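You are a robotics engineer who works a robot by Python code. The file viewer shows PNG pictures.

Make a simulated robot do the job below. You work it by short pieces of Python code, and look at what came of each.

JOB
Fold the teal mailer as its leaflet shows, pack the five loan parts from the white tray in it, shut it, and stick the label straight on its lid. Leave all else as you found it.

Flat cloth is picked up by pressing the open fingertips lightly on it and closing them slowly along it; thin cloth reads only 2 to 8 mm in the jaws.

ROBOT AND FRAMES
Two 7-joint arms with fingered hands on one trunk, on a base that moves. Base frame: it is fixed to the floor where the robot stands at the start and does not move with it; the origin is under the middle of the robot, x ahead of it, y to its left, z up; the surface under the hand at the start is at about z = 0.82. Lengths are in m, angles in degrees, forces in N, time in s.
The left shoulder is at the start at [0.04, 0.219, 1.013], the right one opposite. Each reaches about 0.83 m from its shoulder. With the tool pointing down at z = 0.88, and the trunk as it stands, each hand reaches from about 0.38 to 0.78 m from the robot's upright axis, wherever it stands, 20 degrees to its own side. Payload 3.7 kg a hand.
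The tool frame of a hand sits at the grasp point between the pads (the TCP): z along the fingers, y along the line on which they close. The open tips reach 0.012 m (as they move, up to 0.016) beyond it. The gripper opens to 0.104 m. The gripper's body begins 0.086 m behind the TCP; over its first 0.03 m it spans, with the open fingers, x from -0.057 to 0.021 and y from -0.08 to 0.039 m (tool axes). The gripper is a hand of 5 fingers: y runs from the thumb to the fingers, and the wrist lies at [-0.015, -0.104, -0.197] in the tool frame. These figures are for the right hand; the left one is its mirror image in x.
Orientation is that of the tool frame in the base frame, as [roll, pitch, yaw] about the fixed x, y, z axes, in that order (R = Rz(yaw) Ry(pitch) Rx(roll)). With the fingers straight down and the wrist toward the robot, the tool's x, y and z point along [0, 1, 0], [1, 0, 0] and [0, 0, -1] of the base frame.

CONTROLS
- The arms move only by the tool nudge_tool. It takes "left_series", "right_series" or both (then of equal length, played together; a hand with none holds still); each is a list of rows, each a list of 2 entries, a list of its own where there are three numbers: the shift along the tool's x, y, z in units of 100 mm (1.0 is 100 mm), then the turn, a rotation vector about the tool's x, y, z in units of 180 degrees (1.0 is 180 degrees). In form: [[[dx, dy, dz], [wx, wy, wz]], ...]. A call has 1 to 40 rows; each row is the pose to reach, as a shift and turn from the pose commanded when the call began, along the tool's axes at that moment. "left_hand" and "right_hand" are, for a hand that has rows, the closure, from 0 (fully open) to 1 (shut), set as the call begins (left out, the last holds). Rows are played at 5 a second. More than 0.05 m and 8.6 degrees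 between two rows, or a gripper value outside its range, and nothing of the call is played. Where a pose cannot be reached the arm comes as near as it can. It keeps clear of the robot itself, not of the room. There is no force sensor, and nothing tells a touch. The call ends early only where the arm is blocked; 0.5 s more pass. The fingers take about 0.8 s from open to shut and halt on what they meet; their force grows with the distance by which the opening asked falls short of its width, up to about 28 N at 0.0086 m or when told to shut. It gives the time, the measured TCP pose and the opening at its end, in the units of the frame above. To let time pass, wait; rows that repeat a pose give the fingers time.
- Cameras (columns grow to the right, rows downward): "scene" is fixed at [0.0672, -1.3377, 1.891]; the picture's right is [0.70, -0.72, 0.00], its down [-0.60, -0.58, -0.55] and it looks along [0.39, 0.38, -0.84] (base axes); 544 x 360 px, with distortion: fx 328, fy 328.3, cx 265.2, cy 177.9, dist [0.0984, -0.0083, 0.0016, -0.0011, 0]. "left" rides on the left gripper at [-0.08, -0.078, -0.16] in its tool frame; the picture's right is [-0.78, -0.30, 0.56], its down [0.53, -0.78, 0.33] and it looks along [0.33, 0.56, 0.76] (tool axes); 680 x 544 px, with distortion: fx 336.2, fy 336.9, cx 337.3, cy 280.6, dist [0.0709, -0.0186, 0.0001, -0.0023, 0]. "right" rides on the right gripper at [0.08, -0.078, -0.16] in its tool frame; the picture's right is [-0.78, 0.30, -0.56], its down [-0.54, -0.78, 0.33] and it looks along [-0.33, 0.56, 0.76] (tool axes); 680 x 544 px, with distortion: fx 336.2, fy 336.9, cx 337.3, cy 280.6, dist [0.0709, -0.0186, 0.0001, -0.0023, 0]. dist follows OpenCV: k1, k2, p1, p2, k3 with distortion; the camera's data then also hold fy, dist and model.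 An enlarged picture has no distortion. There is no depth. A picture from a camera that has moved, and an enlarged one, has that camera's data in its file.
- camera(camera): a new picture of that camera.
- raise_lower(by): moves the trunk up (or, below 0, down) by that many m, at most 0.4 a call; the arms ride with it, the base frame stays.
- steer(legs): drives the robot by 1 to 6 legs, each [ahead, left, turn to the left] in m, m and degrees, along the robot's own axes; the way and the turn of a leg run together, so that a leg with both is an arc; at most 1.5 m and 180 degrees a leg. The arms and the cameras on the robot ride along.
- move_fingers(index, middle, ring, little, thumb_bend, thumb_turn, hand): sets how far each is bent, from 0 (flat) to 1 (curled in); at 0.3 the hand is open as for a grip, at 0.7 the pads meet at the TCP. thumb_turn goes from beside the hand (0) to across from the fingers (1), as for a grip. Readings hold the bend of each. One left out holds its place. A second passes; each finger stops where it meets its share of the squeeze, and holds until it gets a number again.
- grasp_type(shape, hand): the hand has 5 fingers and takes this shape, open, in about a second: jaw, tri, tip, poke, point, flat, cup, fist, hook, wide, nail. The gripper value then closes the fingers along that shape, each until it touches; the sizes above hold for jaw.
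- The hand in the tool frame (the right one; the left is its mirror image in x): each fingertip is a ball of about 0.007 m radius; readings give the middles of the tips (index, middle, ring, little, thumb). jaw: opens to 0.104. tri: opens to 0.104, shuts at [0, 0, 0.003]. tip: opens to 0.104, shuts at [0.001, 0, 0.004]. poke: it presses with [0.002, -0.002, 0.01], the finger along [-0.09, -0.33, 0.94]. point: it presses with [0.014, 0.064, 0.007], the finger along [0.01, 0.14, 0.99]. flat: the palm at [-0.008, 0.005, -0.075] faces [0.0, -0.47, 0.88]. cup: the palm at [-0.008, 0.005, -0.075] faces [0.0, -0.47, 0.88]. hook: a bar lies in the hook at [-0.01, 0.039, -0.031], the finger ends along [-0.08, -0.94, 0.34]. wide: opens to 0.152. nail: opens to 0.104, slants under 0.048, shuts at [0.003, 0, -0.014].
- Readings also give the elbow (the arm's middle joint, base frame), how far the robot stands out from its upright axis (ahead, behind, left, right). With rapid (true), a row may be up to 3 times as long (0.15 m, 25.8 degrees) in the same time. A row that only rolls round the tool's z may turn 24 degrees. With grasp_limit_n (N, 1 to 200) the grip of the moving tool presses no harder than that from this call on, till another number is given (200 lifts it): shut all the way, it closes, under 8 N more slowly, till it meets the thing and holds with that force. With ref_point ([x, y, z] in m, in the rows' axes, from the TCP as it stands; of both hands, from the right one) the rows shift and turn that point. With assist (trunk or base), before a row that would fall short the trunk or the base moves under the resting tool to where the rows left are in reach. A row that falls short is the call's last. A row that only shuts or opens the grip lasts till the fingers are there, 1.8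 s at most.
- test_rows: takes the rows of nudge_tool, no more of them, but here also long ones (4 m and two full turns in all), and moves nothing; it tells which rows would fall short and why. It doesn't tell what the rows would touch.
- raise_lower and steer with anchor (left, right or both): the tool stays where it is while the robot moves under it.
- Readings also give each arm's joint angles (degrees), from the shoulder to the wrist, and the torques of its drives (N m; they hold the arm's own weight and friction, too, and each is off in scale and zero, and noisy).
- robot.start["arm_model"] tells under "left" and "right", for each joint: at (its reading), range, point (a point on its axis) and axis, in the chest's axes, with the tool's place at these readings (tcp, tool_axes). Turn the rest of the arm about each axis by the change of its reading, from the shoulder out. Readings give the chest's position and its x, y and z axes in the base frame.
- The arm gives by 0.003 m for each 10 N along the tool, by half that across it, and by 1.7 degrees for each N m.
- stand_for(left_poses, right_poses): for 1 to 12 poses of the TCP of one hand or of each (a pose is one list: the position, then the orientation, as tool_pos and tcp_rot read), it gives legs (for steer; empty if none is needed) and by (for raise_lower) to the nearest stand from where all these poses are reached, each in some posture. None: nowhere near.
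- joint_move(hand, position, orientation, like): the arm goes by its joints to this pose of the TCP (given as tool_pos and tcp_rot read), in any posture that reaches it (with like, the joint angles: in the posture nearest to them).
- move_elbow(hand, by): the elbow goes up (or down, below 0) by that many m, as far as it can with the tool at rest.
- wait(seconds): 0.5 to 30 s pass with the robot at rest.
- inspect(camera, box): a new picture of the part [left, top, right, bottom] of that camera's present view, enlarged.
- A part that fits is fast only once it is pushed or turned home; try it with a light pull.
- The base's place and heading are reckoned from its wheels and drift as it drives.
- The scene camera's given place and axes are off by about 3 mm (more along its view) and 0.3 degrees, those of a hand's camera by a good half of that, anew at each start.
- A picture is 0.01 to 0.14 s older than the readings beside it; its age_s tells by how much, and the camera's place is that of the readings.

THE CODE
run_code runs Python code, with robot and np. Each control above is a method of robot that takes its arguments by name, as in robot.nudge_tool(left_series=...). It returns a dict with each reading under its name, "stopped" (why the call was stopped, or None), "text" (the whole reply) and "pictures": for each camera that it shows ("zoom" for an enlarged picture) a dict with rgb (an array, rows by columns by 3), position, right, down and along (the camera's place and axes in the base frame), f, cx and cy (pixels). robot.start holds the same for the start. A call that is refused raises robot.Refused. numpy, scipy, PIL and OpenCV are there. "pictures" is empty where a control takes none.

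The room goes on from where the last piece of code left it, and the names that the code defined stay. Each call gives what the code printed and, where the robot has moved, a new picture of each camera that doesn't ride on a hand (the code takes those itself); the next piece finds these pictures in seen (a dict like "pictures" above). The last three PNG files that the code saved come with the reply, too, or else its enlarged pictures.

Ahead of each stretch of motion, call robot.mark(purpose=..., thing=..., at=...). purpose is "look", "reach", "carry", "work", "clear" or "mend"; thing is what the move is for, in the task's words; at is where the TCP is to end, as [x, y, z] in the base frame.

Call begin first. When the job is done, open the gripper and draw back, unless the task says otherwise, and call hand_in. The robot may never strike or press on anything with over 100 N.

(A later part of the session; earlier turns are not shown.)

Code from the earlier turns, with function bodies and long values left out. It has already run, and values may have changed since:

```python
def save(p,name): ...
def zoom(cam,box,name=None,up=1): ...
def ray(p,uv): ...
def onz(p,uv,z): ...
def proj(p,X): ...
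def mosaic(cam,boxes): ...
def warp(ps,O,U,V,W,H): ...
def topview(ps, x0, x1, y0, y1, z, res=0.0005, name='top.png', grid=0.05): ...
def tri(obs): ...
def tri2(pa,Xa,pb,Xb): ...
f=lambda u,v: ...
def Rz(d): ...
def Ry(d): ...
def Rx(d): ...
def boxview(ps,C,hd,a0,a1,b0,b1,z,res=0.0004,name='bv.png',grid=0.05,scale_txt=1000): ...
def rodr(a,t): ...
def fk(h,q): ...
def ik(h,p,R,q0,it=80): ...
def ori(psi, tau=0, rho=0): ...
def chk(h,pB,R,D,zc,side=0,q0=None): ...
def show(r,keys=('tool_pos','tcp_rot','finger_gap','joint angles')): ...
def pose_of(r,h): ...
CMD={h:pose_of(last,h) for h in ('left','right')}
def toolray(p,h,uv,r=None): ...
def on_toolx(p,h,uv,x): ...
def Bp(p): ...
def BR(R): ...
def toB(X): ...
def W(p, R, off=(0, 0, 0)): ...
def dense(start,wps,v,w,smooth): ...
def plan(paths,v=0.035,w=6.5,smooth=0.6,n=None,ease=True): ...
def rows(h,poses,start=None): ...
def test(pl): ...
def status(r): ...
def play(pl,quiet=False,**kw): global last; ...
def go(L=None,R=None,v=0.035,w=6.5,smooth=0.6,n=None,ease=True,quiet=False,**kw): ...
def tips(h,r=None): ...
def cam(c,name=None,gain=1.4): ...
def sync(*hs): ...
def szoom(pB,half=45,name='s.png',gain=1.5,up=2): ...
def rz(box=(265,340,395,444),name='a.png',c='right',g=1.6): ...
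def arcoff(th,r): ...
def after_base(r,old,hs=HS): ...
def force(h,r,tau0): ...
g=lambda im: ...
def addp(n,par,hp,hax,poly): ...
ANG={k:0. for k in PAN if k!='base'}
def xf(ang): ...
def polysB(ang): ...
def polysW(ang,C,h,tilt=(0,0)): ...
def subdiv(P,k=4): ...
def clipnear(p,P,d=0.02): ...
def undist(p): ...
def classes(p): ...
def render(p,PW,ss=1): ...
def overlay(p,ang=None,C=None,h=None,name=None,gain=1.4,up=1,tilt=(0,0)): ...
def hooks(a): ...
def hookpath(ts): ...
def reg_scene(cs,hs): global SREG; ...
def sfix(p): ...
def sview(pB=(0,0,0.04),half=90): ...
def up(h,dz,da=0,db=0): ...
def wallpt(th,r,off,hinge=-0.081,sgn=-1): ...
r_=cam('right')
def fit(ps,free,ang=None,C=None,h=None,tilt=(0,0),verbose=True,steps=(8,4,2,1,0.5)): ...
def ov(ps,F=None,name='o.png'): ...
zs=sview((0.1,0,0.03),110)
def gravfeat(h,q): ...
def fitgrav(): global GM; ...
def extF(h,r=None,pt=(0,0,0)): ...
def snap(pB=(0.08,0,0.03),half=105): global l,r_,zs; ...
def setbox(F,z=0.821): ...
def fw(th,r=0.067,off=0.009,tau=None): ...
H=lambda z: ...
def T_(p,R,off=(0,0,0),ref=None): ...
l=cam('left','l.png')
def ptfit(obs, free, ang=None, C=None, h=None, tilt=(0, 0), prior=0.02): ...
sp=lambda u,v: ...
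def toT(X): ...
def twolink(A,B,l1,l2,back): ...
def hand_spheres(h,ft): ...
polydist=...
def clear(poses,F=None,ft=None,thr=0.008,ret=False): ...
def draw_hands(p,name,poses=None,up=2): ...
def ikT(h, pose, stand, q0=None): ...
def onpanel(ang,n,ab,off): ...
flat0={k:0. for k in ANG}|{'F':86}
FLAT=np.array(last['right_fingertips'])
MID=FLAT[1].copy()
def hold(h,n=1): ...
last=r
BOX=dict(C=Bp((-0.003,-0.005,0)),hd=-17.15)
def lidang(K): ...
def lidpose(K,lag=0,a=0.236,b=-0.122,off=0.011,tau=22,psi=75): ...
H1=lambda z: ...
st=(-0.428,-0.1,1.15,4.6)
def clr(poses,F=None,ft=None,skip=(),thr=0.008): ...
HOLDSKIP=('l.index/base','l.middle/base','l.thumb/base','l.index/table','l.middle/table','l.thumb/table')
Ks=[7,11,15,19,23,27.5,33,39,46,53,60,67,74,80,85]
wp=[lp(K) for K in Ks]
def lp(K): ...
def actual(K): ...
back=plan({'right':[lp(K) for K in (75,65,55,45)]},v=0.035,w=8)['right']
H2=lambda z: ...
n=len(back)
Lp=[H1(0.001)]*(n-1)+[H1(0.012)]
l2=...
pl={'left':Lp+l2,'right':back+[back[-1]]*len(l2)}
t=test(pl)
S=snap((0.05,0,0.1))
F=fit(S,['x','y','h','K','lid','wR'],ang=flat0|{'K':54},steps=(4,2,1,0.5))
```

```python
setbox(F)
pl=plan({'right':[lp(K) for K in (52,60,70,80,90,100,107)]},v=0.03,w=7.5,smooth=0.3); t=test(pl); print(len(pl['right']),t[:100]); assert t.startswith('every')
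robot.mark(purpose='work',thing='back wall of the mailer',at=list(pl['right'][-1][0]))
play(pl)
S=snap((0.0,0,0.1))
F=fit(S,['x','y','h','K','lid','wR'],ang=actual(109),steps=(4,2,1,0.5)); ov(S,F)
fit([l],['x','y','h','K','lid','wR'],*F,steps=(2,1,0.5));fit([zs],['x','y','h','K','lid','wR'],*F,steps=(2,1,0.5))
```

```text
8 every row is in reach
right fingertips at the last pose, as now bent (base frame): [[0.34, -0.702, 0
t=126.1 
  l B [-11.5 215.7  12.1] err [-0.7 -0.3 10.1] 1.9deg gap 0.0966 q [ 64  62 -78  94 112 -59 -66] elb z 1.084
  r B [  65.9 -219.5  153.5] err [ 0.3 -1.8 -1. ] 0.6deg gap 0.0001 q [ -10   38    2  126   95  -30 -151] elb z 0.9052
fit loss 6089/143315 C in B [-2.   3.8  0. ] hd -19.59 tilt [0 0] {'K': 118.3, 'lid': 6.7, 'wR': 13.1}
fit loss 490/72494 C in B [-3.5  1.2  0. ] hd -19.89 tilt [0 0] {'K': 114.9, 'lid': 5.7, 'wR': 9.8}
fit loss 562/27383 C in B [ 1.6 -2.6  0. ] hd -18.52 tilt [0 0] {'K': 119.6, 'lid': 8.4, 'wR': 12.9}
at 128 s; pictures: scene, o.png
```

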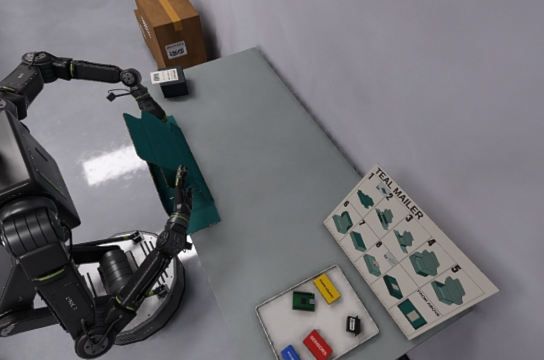

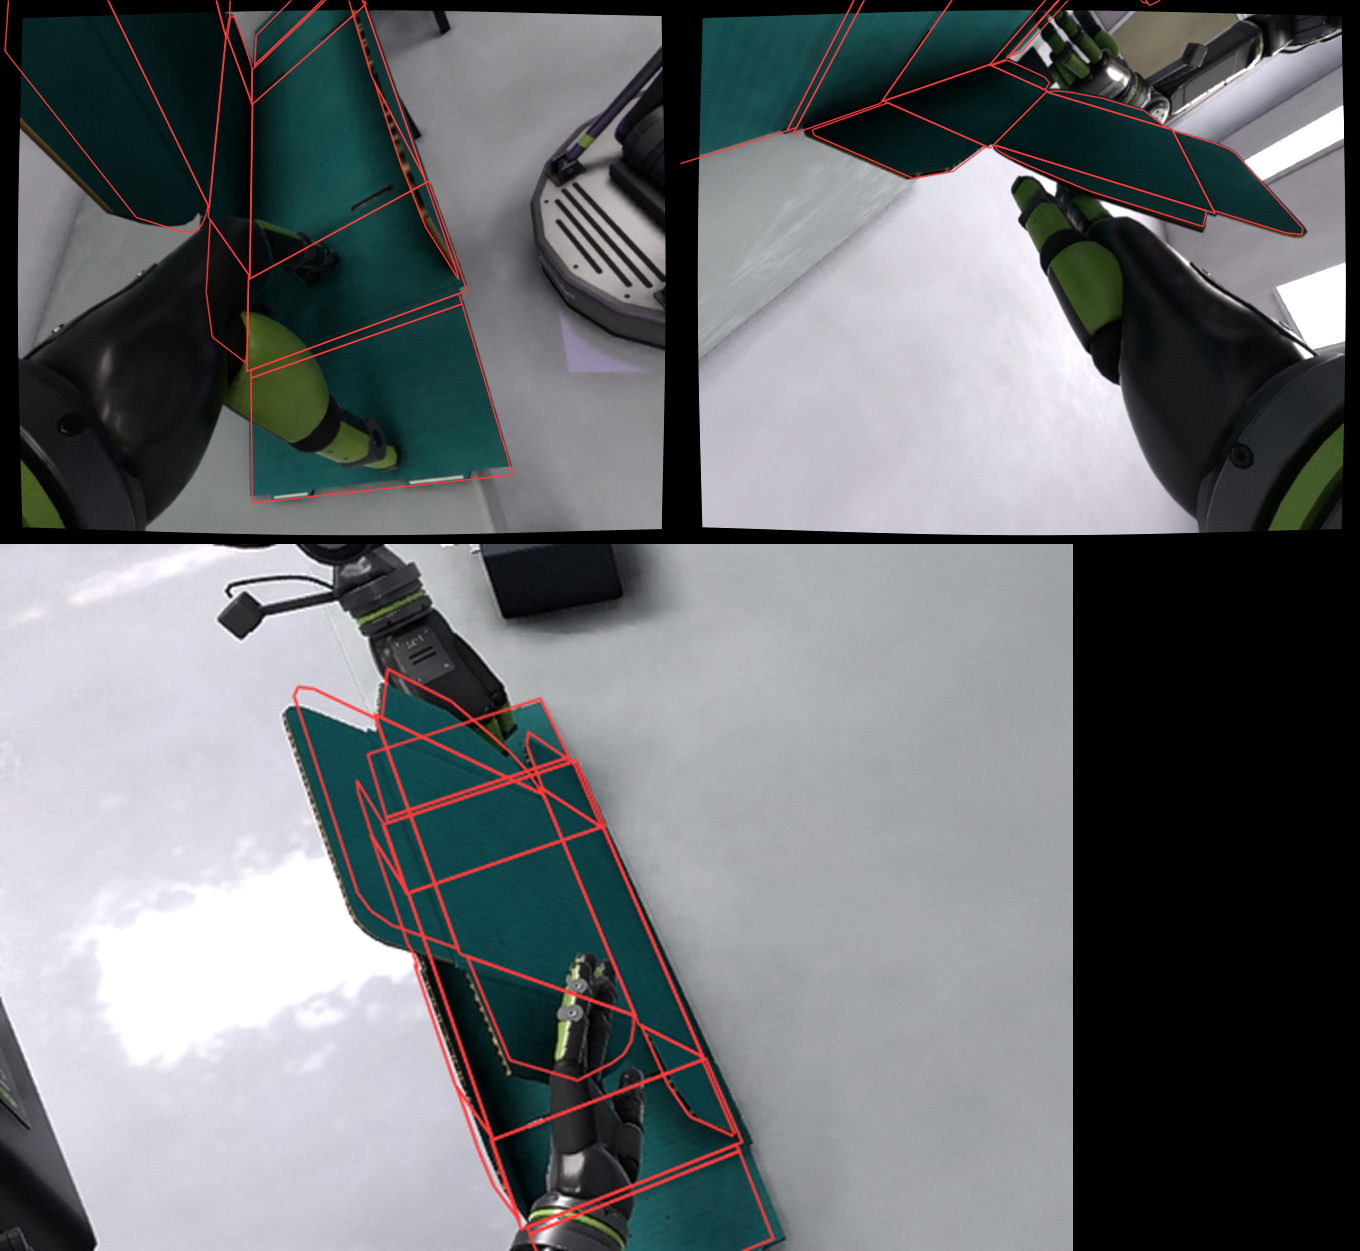

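```python
pl=plan({'right':[lp(K) for K in (100,90,80,70,64)]},v=0.035,w=8,smooth=0.3)
robot.mark(purpose='clear',thing='back wall of the mailer',at=list(pl['right'][-1][0]))
play(pl)
S=snap((0.03,0,0.1))
F=fit(S[:2],['x','y','h','K','lid','wR','F'],ang=flat0|{'K':87},steps=(4,2,1,0.5)); ov(S,F)
Fl_=fit([l],['x','y','h','K','lid','F'],*F,steps=(2,1,0.5));Fr_=fit([r_],['x','y','z','K','lid'],*F,steps=(2,1,0.5));Fs_=fit([zs],['x','y','h','K','lid','wR','F'],*F,steps=(2,1,0.5))
```

```text
t=130.1 
  l B [-11.4 215.9  11.1] err [-0.6 -0.1  9.1] 1.8deg gap 0.0949 q [ 64  62 -78  94 112 -59 -66] elb z 1.084
  r B [ 182.  -219.1  130.8] err [ 0.5 -1.5 -1.4] 0.6deg gap 0.0962 q [  22   41  -14  102   88  -44 -118] elb z 0.9347
fit loss 1642/157970 C in B [-0.3  0.6  0. ] hd -19.65 tilt [0 0] {'K': 86.2, 'lid': -2.5, 'wR': 5.3, 'F': 79.8}
fit loss 859/125030 C in B [-0.9  0.   0. ] hd -19.65 tilt [0 0] {'K': 84.3, 'lid': -1.9, 'F': 80.4}
fit loss 567/32940 C in B [-0.3  0.6  0. ] hd -19.65 tilt [0 0] {'K': 86.2, 'lid': -2.5}
fit loss 366/33215 C in B [ 4.5 -1.6  0. ] hd -18.30 tilt [0 0] {'K': 85.9, 'lid': -1.8, 'wR': 3.5, 'F': 84.8}
at 132 s; pictures: scene, o.png
```

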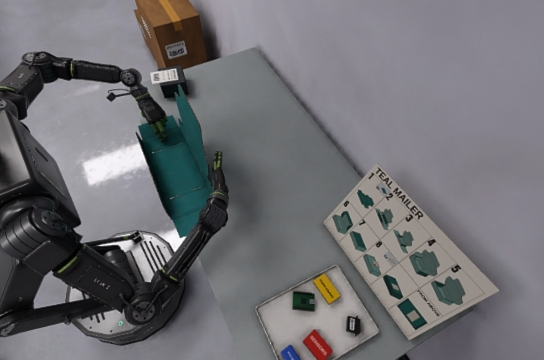

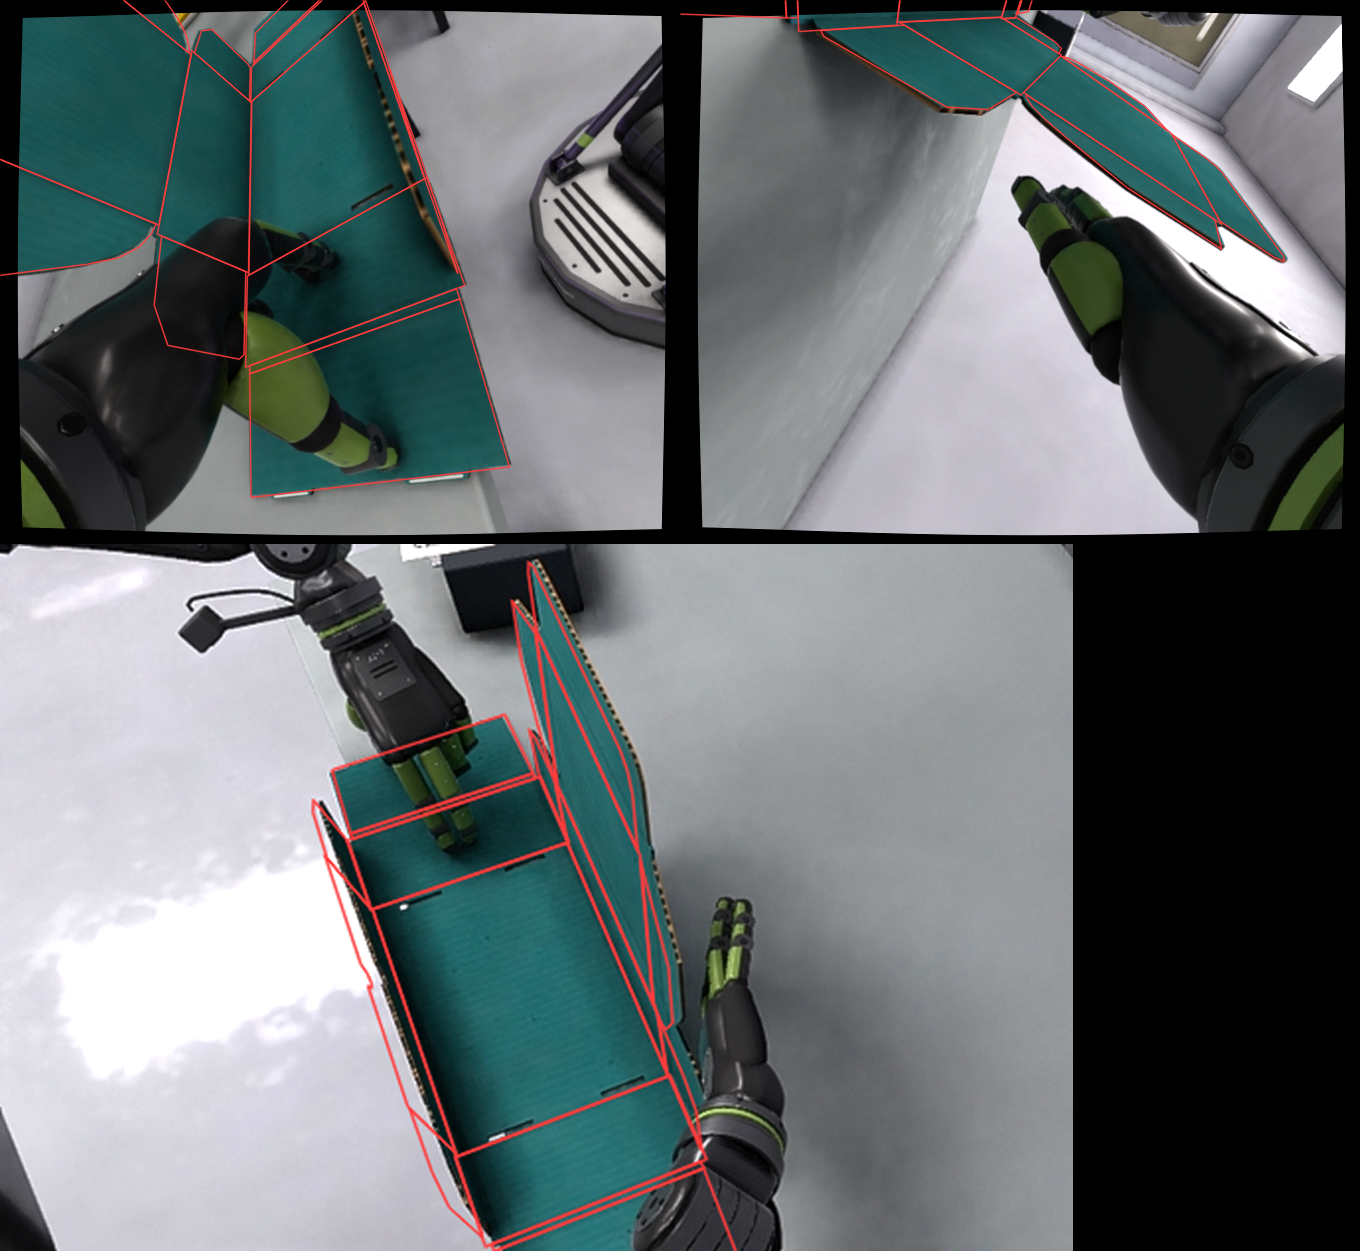

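```python
BOX=dict(C=Bp((-0.0005,0.0003,0)),hd=-19.6); ANG.update(flat0|{'F':85,'K':85.5,'lid':-2,'wR':4})
SREG=(SREG[0]+Rz(SREG[1]-SREG[3])@(Fs_[1]-SREG[2]),SREG[1]+Fs_[2]-SREG[3],BOX['C'].copy(),BOX['hd'])
st=(-0.428,-0.1,1.15,4.6)
BEAK={'left':np.array([[-0.0084,0.0049,0.0033],[0.0074,0.003,0.0038],[0.0252,-0.0065,-0.055],[0.0358,-0.0084,-0.06],[0.0001,-0.0071,0.0026]])}
BEAK['right']=BEAK['left']*[-1,1,1]
def touch(h,pose,ft,P,n,gap=0.0,parts=None):
    # slide pose along n (toward panel P) until the hand just touches it
    s,nm=hand_spheres(h,ft); k=np.array([parts is None or x in parts for x in nm]); s=s[k]; p,R=pose; p=p-n*0.04
    for i in range(25):
        d=(polydist(P,p+s[:,:3]@R.T)-s[:,3]-0.001).min()-gap
        if d<2e-4: break
        p=p+n*d
    return (p,R)
def earpose(h,w,th,psi,tau,r=0.061,z=0.045,gap=0.0,defl=0):
    s=1 if h=='left' else -1; nme='e'+w+('L' if s>0 else 'R'); an=dict(ANG); an[nme]=th; an[w]+=defl; T=xf(an)[nme]
    p=onpanel(an,nme,((0.081+z)*(1 if w=='K' else -1),s*(0.122+r)),0.012)
    n=Rz(BOX['hd'])@T[0][:,2]
    return touch(h,W(p,ori(-s*psi,tau)),BEAK[h],polysW(an,BOX['C'],BOX['hd'])[nme],n,gap,('index','middle','thumb')),an
def earsched(w,th):
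    if w=='K': return np.interp(th,[0,60,115],[88,80,66]),np.interp(th,[0,115],[42,38])
    return np.interp(th,[0,60,115],[50,72,92]),np.interp(th,[0,115],[30,38])
def earp(h,w,th,**k): return earpose(h,w,th,*earsched(w,th),**k)
for w in 'KF':
    for th in (0,30,60,90,115):
        ps,an=earp('right',w,th,defl=7*min(th/30,1)*max(np.cos(np.radians(th)),-0.4))
        if w=='F': an['eKR']=85
        print(w,th,np.round(toB(ps[0]),3),clr({'right':ps},(an,BOX['C'],BOX['hd'],(0,0)),BEAK,thr=0.012),'|',ikT('right',ps,st,[40,40,-40,100,60,-60,-40]))
```

```text
K 0 [ 0.104 -0.183  0.044] r.index/eKR:0 r.thumb/eKR:10 | err 0.000 mg  33 q [ 30  29 -11  71 109 -82 -80] elbz 0.92 wrist [ 0.49 -0.38  0.94]
K 30 [ 0.065 -0.184  0.046] r.index/eKR:0 r.thumb/eKR:11 | err 0.000 mg  39 q [ 19  31  -7  87 107 -76 -74] elbz 0.90 wrist [ 0.43 -0.37  0.95]
K 60 [ 0.038 -0.169  0.047] r.index/eKR:0 r.middle/eKR:12 | err 0.000 mg  45 q [ 11  32  -5  99 103 -69 -67] elbz 0.89 wrist [ 0.4  -0.35  0.95]
K 90 [ 0.024 -0.139  0.051] r.index/eKR:0 r.middle/eKR:6 r.thumb/eKR:12 | err 0.000 mg  34 q [  6  33  -9 110  94 -55 -57] elbz 0.89 wrist [ 0.36 -0.31  0.96]
K 115 [ 0.026 -0.109  0.053] r.index/eKR:0 r.middle/eKR:1 r.ring/eKR:12 r.thumb/eKR:8 | err 0.000 mg  29 q [ 10  40 -23 115  84 -38 -42] elbz 0.91 wrist [ 0.34 -0.27  0.97]
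F 0 [-0.107 -0.183  0.044] r.middle/eFR:0 r.ring/eFR:10 | err 0.017 mg   0 q [-35  62  -8 144  22 -21  19] elbz 1.01 wrist [ 0.17 -0.29  0.98]
F 30 [-0.066 -0.184  0.046] r.index/eFR:7 r.middle/eFR:0 | err 0.000 mg  11 q [ -3  77 -34 133  70  -6 -16] elbz 1.07 wrist [ 0.24 -0.31  0.98]
F 60 [-0.038 -0.167  0.047] r.index/eFR:2 r.middle/eFR:0 | err 0.000 mg  22 q [ -7  44  -6 122  94 -49 -53] elbz 0.92 wrist [ 0.3  -0.32  0.97]
F 90 [-0.024 -0.138  0.051] r.index/eFR:0 r.middle/eFR:3 r.thumb/eFR:11 | err 0.000 mg  31 q [  5  37 -11 113  99 -62 -60] elbz 0.90 wrist [ 0.35 -0.31  0.97]
F 115 [-0.025 -0.111  0.054] r.index/eFR:0 r.middle/eFR:7 r.thumb/eFR:11 | err 0.000 mg  37 q [ 13  34 -17 107 103 -68 -64] elbz 0.90 wrist [ 0.38 -0.28  0.97]
at 132 s; pictures: none, as the robot has not moved
```

```python
def earsched(w,th):
    if w=='K': return np.interp(th,[0,60,115],[88,80,66]),np.interp(th,[0,115],[42,38])
    return np.interp(th,[0,60,115],[72,80,92]),np.interp(th,[0,115],[36,38])
def dfl(th): return 7*min(max(th,0)/30,1)*max(np.cos(np.radians(th)),-0.4)
def sweep(h,w,to=116): return [earp(h,w,th,defl=dfl(th),z=0.047)[0] for th in np.linspace(0,to,9)]
for th in (0,30): ps,an=earp('right','F',th,z=0.047); print(clr({'right':ps},(an,BOX['C'],BOX['hd'],(0,0)),BEAK,thr=0.012),ikT('right',ps,st,[40,40,-40,100,60,-60,-40]))
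sync('right')
pre=earp('right','K',0,gap=0.012,z=0.047)[0]
mid=W((0.17,-0.245,0.11),Ry(-30)@ori(90,32))
pl=plan({'right':[mid,pre]},w=8,smooth=0.8)
TRI=np.array([[0.0077,0.0592,0.003],[-0.0085,0.06,0.0042],[-0.026,-0.0075,-0.0502],[-0.0367,-0.009,-0.0567],[0.0004,-0.059,0.0024]])
for i,p in enumerate(pl['right']): print(i,clr({'right':p},None,{'right':TRI if i<4 else BEAK['right']},thr=0.012),end=' | ')
print(test(pl)[:100])
```

```text
r.middle/eFR:0 r.ring/eFR:11 err 0.000 mg  12 q [-25  36   9 132  96 -56 -60] elbz 0.91 wrist [ 0.23 -0.33  0.97]
r.index/eFR:11 r.middle/eFR:0 err 0.000 mg  20 q [-15  37   5 124 100 -61 -61] elbz 0.90 wrist [ 0.27 -0.34  0.97]
0  | 1  | 2  | 3  | 4  | 5  | 6  | 7  | 8  | 9  | 10  | every row is in reach
right fingertips at the last pose, as now bent (base frame): [[0.42, -0.721, 0
at 134 s; pictures: scene
```

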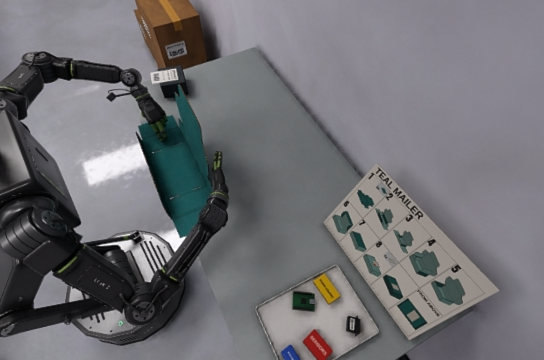

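```python
robot.mark(purpose='reach',thing='back right ear of the mailer',at=list(pre[0]))
r=robot.grasp_type(shape='tri',hand='right'); last=r
play(pl,right_hand=1.0); print(last['right_fingertips'])
S=snap((0.03,0,0.08))
Fr_=fit([r_],['x','y','z','K'],steps=(2,1,0.5)); ov(S)
```

```text
t=139.4 
  l B [-11.7 215.2  11.3] err [-0.6 -0.4  9.3] 1.7deg gap 0.0952 q [ 64  62 -78  95 112 -59 -66] elb z 1.084
  r B [ 115.4 -183.    46. ] err [-1.2 -0.   0.7] 0.6deg gap 0.0192 q [ 34  33 -21  68 117 -78 -84] elb z 0.9396
[[0.009, 0.0053, 0.004], [-0.0085, 0.0079, 0.0042], [-0.0253, -0.0079, -0.0549], [-0.036, -0.0081, -0.0611], [0.0002, -0.0306, 0.0023]]
fit loss 890/97658 C in B [-2.7 -1.1 -1.1] hd -19.60 tilt [0 0] {'K': 85.9}
at 141 s; pictures: scene, o.png
```

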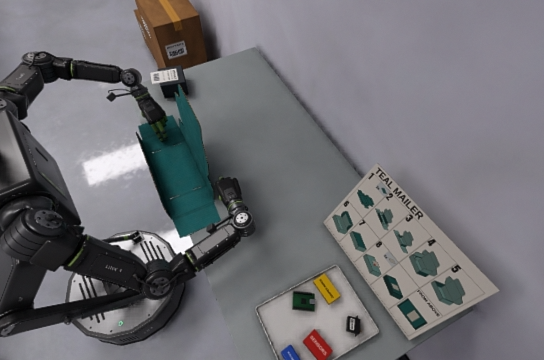

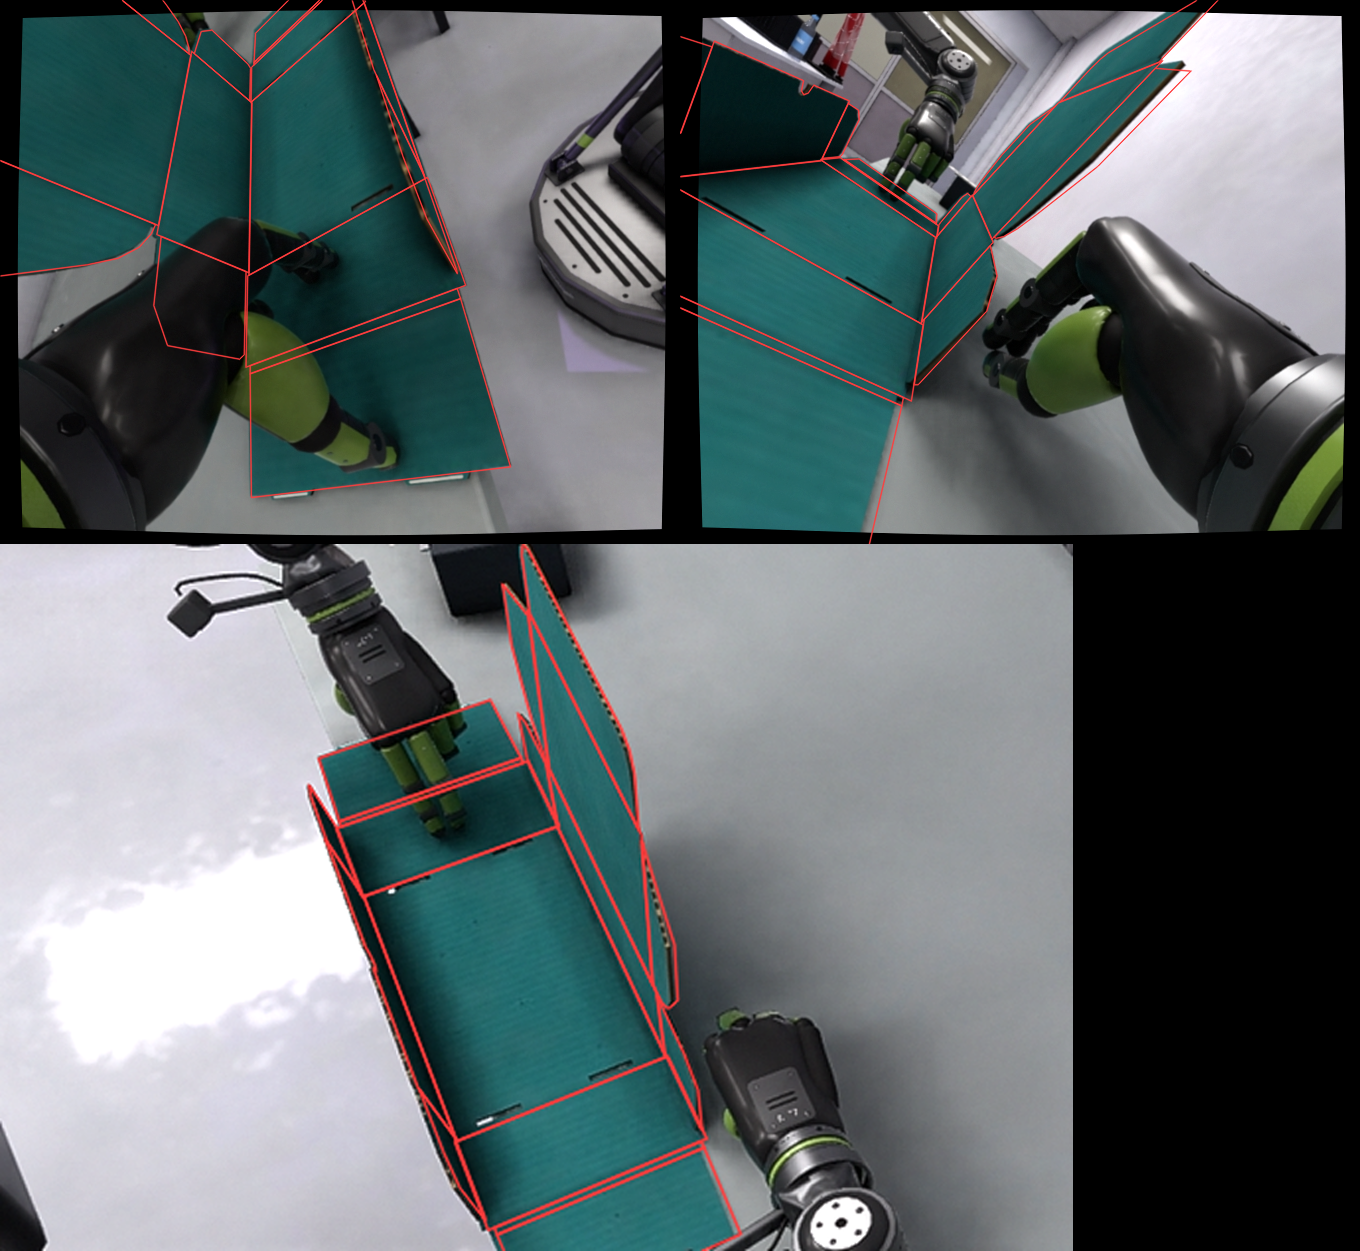

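```python
def ears_side(h,first):
    s=1 if h=='left' else -1
    sw=sweep(h,first); other='F' if first=='K' else 'K'; sg=1 if other=='K' else -1
    pl1=plan({h:sw},v=0.024,w=7,smooth=0.3)[h]
    pre2=earp(h,other,0,gap=0.012,z=0.047)[0]
    way=[W((-sg*0.02,s*0.165,0.052),ori(-s*72,38)),W((sg*0.05,s*0.232,0.05),ori(-s*76,37)),W((sg*0.11,s*0.226,0.047),ori(-s*earsched(other,0)[0],earsched(other,0)[1])),pre2]
    keep=CMD[h]; CMD[h]=pl1[-1]; pl2=plan({h:way},v=0.032,smooth=0.35)[h]; CMD[h]=keep
    an=dict(ANG); an['e'+first+('L' if s>0 else 'R')]=85
    print([clr({h:p},(an,BOX['C'],BOX['hd'],(0,0)),BEAK,thr=0.004) for p in pl2])
    return pl1,pl2
Bk=BOX['C'].copy(); BOX['C']=Bp((-0.002,-0.001,0))
pl1,pl2=ears_side('right','K'); t=test({'right':pl1+pl2}); print(t[:200]); assert t.startswith('every')
robot.mark(purpose='work',thing='back right ear of the mailer',at=list(pl1[-1][0]))
play({'right':pl1},quiet=True)
robot.mark(purpose='reach',thing='front right ear of the mailer',at=list(pl2[-1][0]))
play({'right':pl2})
S=snap((0.03,0,0.08))
F=fit(S[1:],['x','y','h','K','eKR'],ang=ANG|{'eKR':85},steps=(2,1,0.5)); ov(S,F)
```

```text
['r.middle/eKR:-4 r.thumb/eKR:-9', '', '', '', '', '', '', '', '', '']
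every row is in reach
right fingertips at the last pose, as now bent (base frame): [[0.183, -0.692, 0.864], [0.197, -0.704, 0.864], [0.184, -0.748, 0.916], [0.19, -0.759, 0.92], [0.189, -0.7, 0.864]]
t=149.3 
  l B [ -9.6 216.4  11.3] err [-0.5 -0.2  9.3] 1.8deg gap 0.0939 q [ 64  62 -78  95 112 -60 -66] elb z 1.0803
  r B [-118.  -184.8   45.3] err [-0.8 -1.8  0.3] 0.8deg gap 0.0 q [-32  55   2 134 109 -35 -68] elb z 0.9842
fit loss 4766/90593 C in B [0.3 3.3 0. ] hd -20.01 tilt [0 0] {'K': 84.2, 'eKR': 77.9}
at 151 s; pictures: scene, o.png
```

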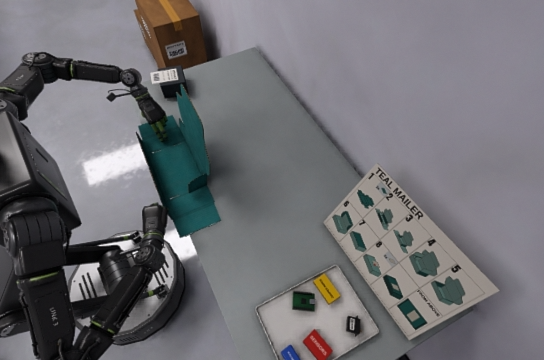

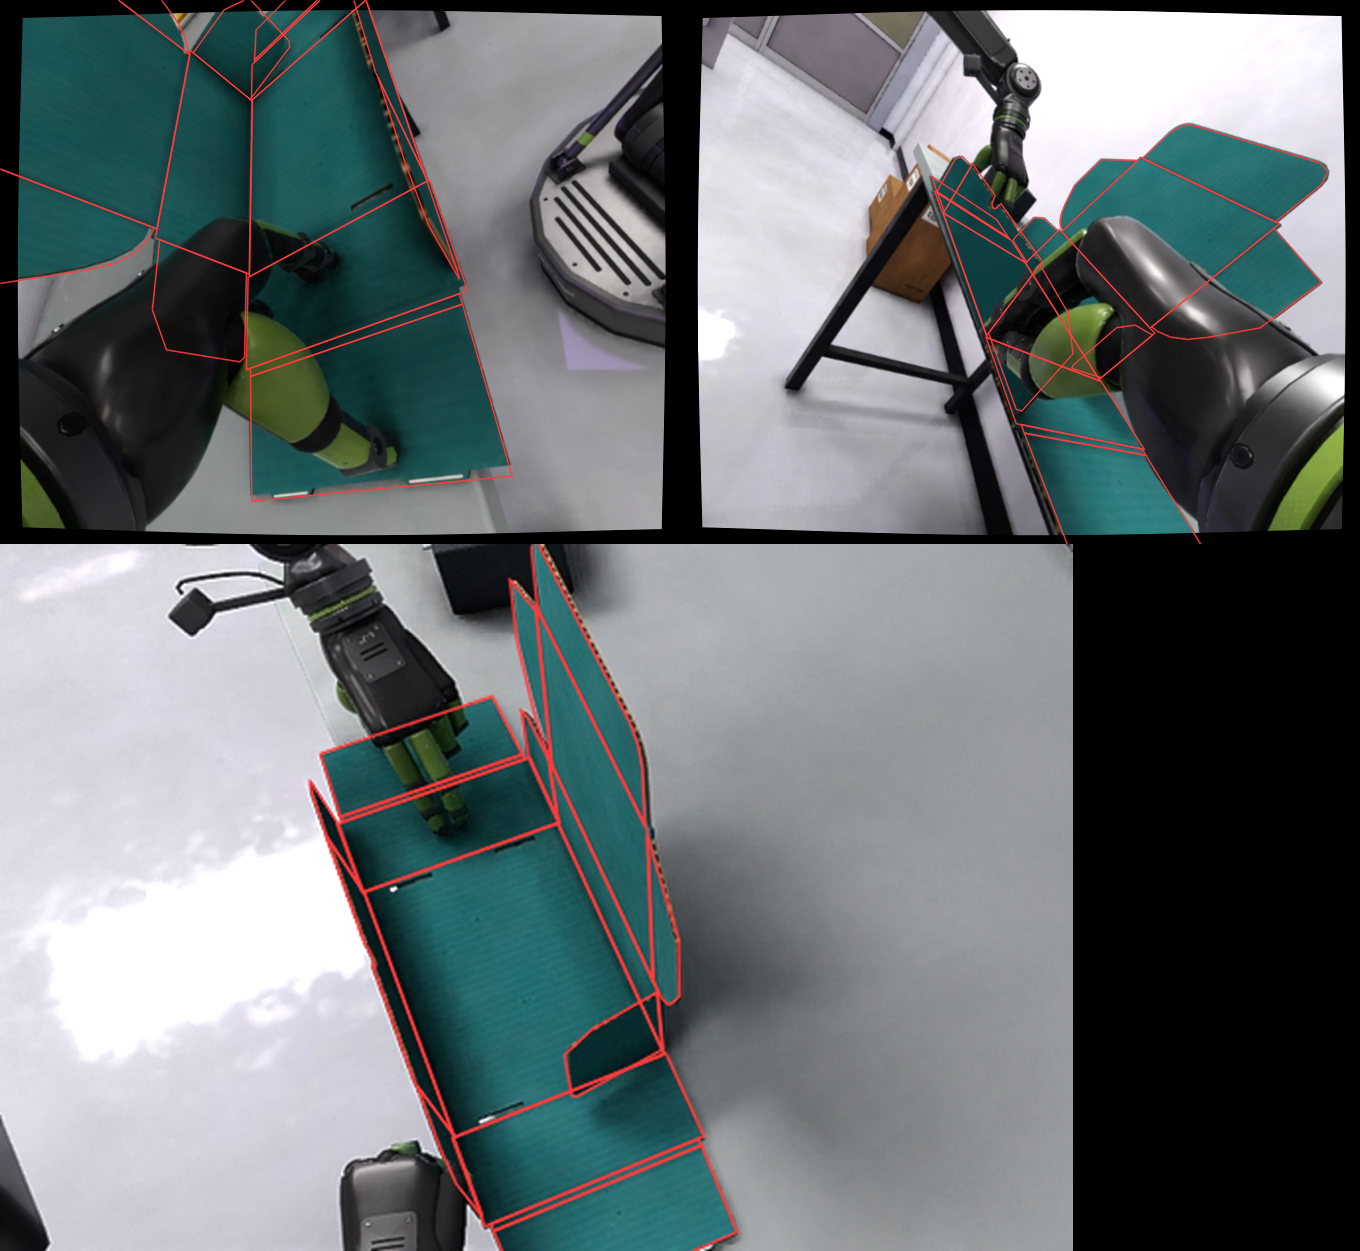

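```python
ANG['eKR']=78
sw=sweep('right','F',122); pl1=plan({'right':sw},v=0.024,w=7,smooth=0.3)['right']
H2R=lambda z: W((-0.005,-0.216,z),ori(82))
keep=CMD['right']; CMD['right']=pl1[-1]
pl2=plan({'right':[W((-0.024,-0.16,0.054),ori(90,36)),W((-0.012,-0.205,0.058),ori(85,15)),H2R(0.05)]},smooth=0.4)['right']; CMD['right']=keep
t=test({'right':pl1+pl2}); print(t[:100]); assert t.startswith('every')
print([clr({'right':p},(ANG|{'eFR':84},BOX['C'],BOX['hd'],(0,0)),{'right':TRI},thr=0.004) for p in pl2[-3:]+[H2R(0.013)]])
robot.mark(purpose='work',thing='front right ear of the mailer',at=list(pl1[-1][0]))
play({'right':pl1},quiet=True)
robot.mark(purpose='reach',thing='right side panel of the mailer',at=list(H2R(0.012)[0]))
play({'right':pl2},quiet=True)
play({'right':[H2R(0.05),H2R(0.045),H2R(0.04),H2R(0.034),H2R(0.03)]},right_hand=0.0); print(last['right_fingertips'])
S=snap((0.03,0,0.08))
F=fit(S[1:],['x','y','h','F','eKR','eFR'],ang=ANG|{'eFR':84},steps=(2,1,0.5)); ov(S,F)
```

```text
every row is in reach
right fingertips at the last pose, as now bent (base frame): [[0.276, -0.763, 
['', '', '', 'r.index/sR:1 r.middle/sR:0 r.thumb/iR:1 r.index/table:3 r.middle/table:2 r.thumb/table:3']
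t=161.7 
  l B [ -8.5 216.2  11.9] err [ 0.5 -0.5  9.9] 1.7deg gap 0.0936 q [ 64  62 -78  95 112 -59 -65] elb z 1.0806
  r B [  -5.7 -216.4   29.8] err [-0.7 -0.4 -0.2] 0.5deg gap 0.1031 q [ 31  55 -35 115  83 -72 -35] elb z 0.9937
[[0.0094, 0.0553, 0.0047], [-0.009, 0.0587, 0.0041], [-0.0245, -0.0067, -0.0549], [-0.037, -0.0079, -0.0618], [-0.0003, -0.0594, 0.0018]]
fit loss 2846/159649 C in B [ 5.2 -2.3  0. ] hd -19.25 tilt [0 0] {'F': 79.6, 'eKR': 75.1, 'eFR': 76.7}
at 164 s; pictures: scene, o.png
```

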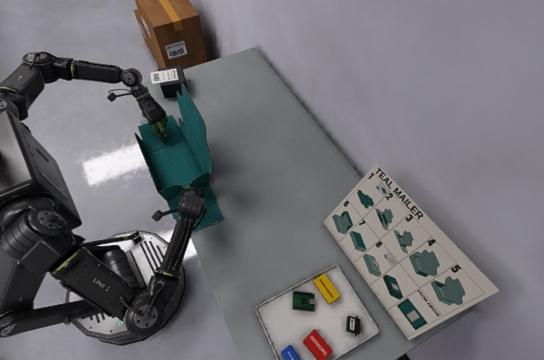

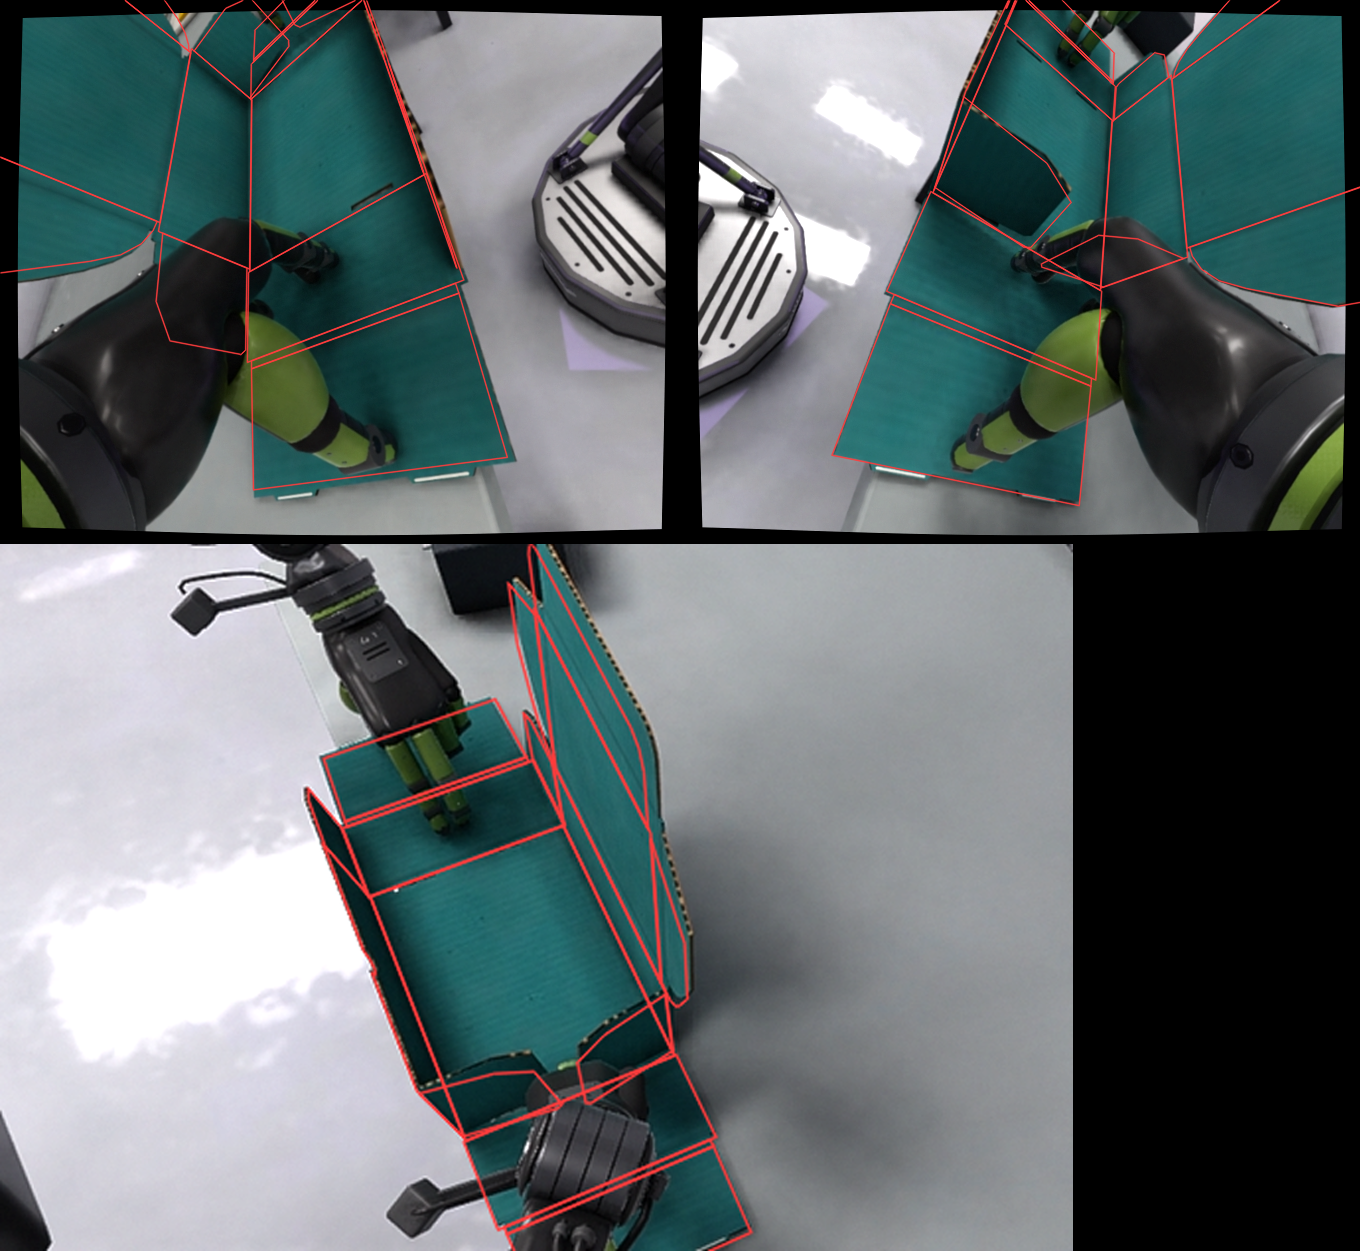

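```python
A0=ANG|{'eFR':86,'eKR':78,'F':80,'K':82}
for p in S: fit([p],['x','y','h','F','K','lid'],ang=A0,steps=(2,1,0.5))
k_=zs['rgb'].shape[0]/(544*1.3)
z2=sview((0,-0.08,0.04),45); overlay(z2,A0,name='a.png',up=2)
z3=sview((0,0.1,0.04),45); overlay(z3,A0,name='b.png',up=2)
```

```text
fit loss 983/127962 C in B [3.6 0.6 0. ] hd -19.22 tilt [0 0] {'F': 80.4, 'K': 78.7, 'lid': 3.5}
fit loss 705/126358 C in B [ 3.7 -2.1  0. ] hd -18.93 tilt [0 0] {'F': 79.0, 'K': 84.1, 'lid': -1.8}
fit loss 420/33291 C in B [ 6.8 -3.7  0. ] hd -18.59 tilt [0 0] {'F': 79.8, 'K': 86.6, 'lid': -4.9}
at 167 s; pictures: a.png, b.png
```

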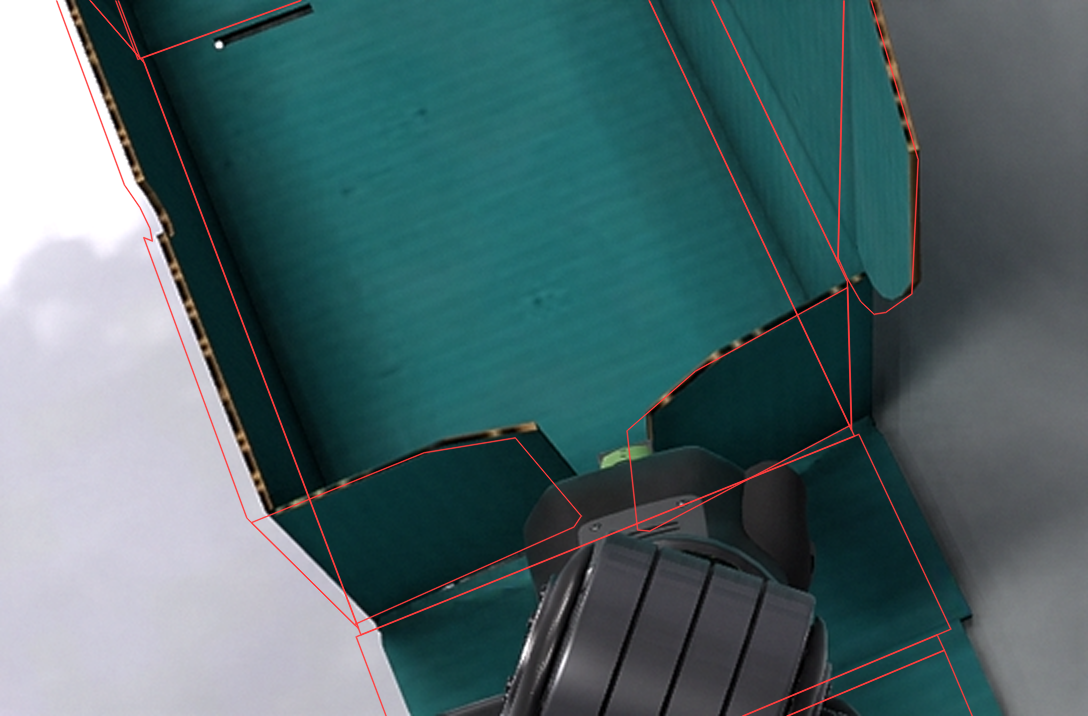

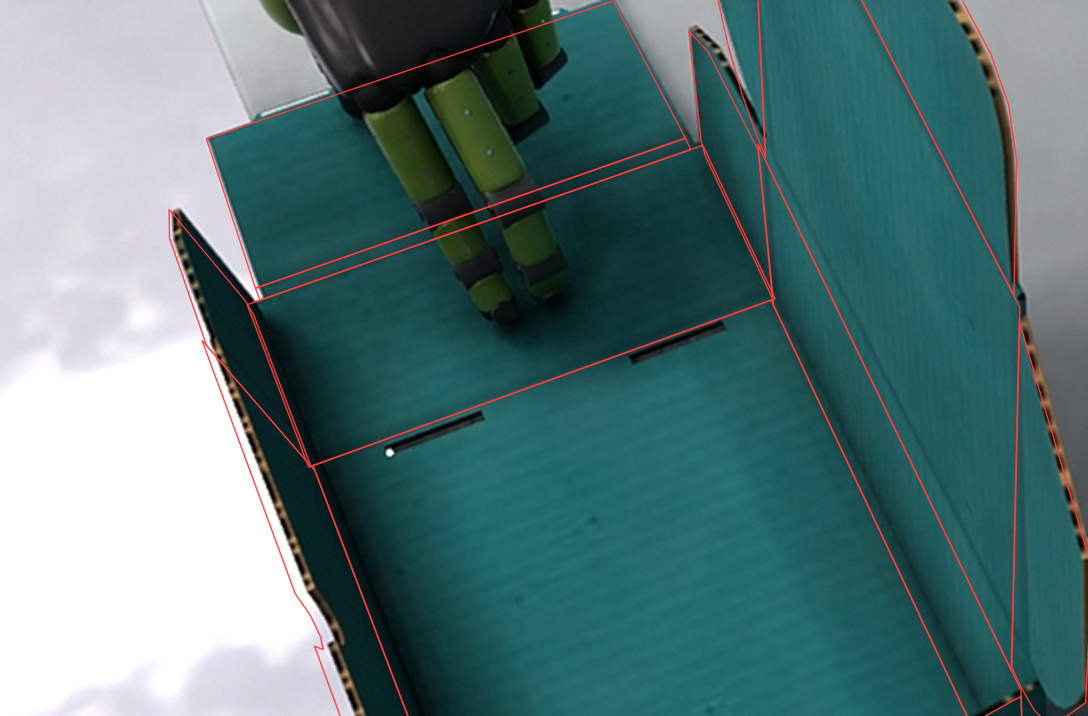

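```python
import inspect as _i
BOX=dict(C=Bp((0.0036,-0.0007,0)),hd=-19.05); ANG.update({'F':80,'K':84,'lid':-2,'eKR':78,'eFR':88})
SREG=(SREG[0]+Rz(SREG[1]-SREG[3])@(Rz(-19.6)@[0.0068-0.002,-0.0037-0.001,0]),SREG[1]+1.0,BOX['C'].copy(),BOX['hd'])
def clear(poses,F=None,ft=None,thr=0.008,ret=False):
    F=F or (ANG,BOX['C'],BOX['hd'],(0,0)); PW=polysW(*F); out={};SP={}
    for h,(p,R) in poses.items():
        s,nm=hand_spheres(h,(ft or {}).get(h,last[h+'_fingertips'])); X=p+s[:,:3]@R.T; SP[h]=(X,s[:,3],nm)
        ds={n:polydist(P,X)-s[:,3]-0.001 for n,P in PW.items()}
        T=toT(X); ds['table']=np.hypot(np.maximum(-0.057-T[:,0],0),np.maximum(T[:,2],0))-s[:,3]
        ds['disp']=np.linalg.norm(np.maximum(np.abs((T-[0.137,0.398,0.038])@Rz(-12.5))-[0.068,0.06,0.038],0),axis=1)-s[:,3]
        for n,d in ds.items():
            for i in np.where(d<thr)[0]: k=h[0]+'.'+nm[i]+'/'+n; out[k]=min(out.get(k,1),d[i])
    if len(SP)==2:
        (A,ra,na),(B,rb_,nb)=SP['left'],SP['right']; d=np.linalg.norm(A[:,None]-B[None],axis=2)-ra[:,None]-rb_[None]
        i,j=np.unravel_index(d.argmin(),d.shape)
        if d[i,j]<thr+0.01: out['L.'+na[i]+'/R.'+nb[j]]=d[i,j]
    return out if ret else ' '.join('%s:%d'%(k,round(v*1000)) for k,v in out.items())
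def earsched(w,th):
    if w=='K': return np.interp(th,[0,60,115],[85,78,66]),np.interp(th,[0,115],[33,35])
    return np.interp(th,[0,60,115],[72,80,92]),np.interp(th,[0,115],[36,38])
sync('left')
pre=earp('left','K',0,gap=0.012,z=0.047)[0]
way=[up('left',0.035),W((0.04,0.243,0.055),ori(-80,20)),W((0.112,0.232,0.05),ori(-84,32)),pre]
plL=plan({'left':way},v=0.028,smooth=0.4)['left']; n=len(plL)
plR=[H2R(0.018),H2R(0.008),H2R(0.001)]; plL=hold('left',2)+plL; plR=plR+[plR[-1]]*(len(plL)-3)
TRIL=TRI*[-1,1,1]
print([clr({'left':p},None,{'left':TRIL if i<6 else BEAK['left']},thr=0.012) for i,p in enumerate(plL)][2:])
for th in (0,30,60,90,120):
    ps,an=earp('left','K',th,defl=dfl(th),z=0.047); print(th,clr({'left':ps},(an,BOX['C'],BOX['hd'],(0,0)),BEAK,thr=0.012))
t=test({'left':plL,'right':plR}); print(t[:100])
```

```text
['', '', '', '', '', '', '', '', 'l.index/eKL:12', '']
0 l.index/eKL:0 l.thumb/eKL:10
30 l.index/eKL:0
60 l.index/eKL:0
90 l.index/eKL:0 l.middle/eKL:6
120 l.index/eKL:1 l.middle/eKL:0 l.ring/eKL:12 l.thumb/eKL:9
every row is in reach
left fingertips at the last pose, as now bent (base frame): [[0.514, -0.479, 0
at 169 s; pictures: scene
```

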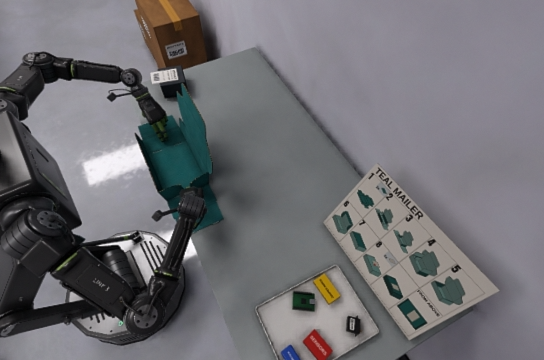

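```python
CMD['left']=(CMD['left'][0]-Rz(BOX['hd'])@[0.0005,-0.0005,0.0099],CMD['left'][1])
robot.mark(purpose='reach',thing='back left ear of the mailer',at=list(pre[0]))
play({'left':[CMD['left'],up('left',0.012),up('left',0.035)],'right':[H2R(0.016),H2R(0.006),H2R(0.001)]},quiet=True)
sync('left')
go(L=way[1:],v=0.026,smooth=0.4,left_hand=1.0); print(last['left_fingertips'],extF('right'))
S=snap((0.03,0,0.08))
Fl_=fit([l],['x','y','z','K'],steps=(2,1,0.5)); ov(S)
```

```text
t=174.0 
  l B [119.3 187.3  48.1] err [0.8 4.3 3.8] 1.0deg gap 0.0342 q [  66   31  -65   32  140  -89 -102] elb z 1.0416
  r B [  -3.9 -214.7   10.4] err [1.1 1.3 9.4] 2.0deg gap 0.0955 q [ 28  54 -36 112  83 -68 -39] elb z 0.9877
[[-0.0102, 0.0212, 0.0041], [0.0087, 0.0207, 0.0038], [0.0251, -0.0076, -0.0553], [0.0361, -0.0088, -0.062], [-0.0001, -0.0256, 0.0032]] [  1.1   2.7 -23.4]
fit loss 2224/150302 C in B [8.  4.3 1.2] hd -19.05 tilt [0 0] {'K': 65.3}
at 176 s; pictures: scene, o.png
```

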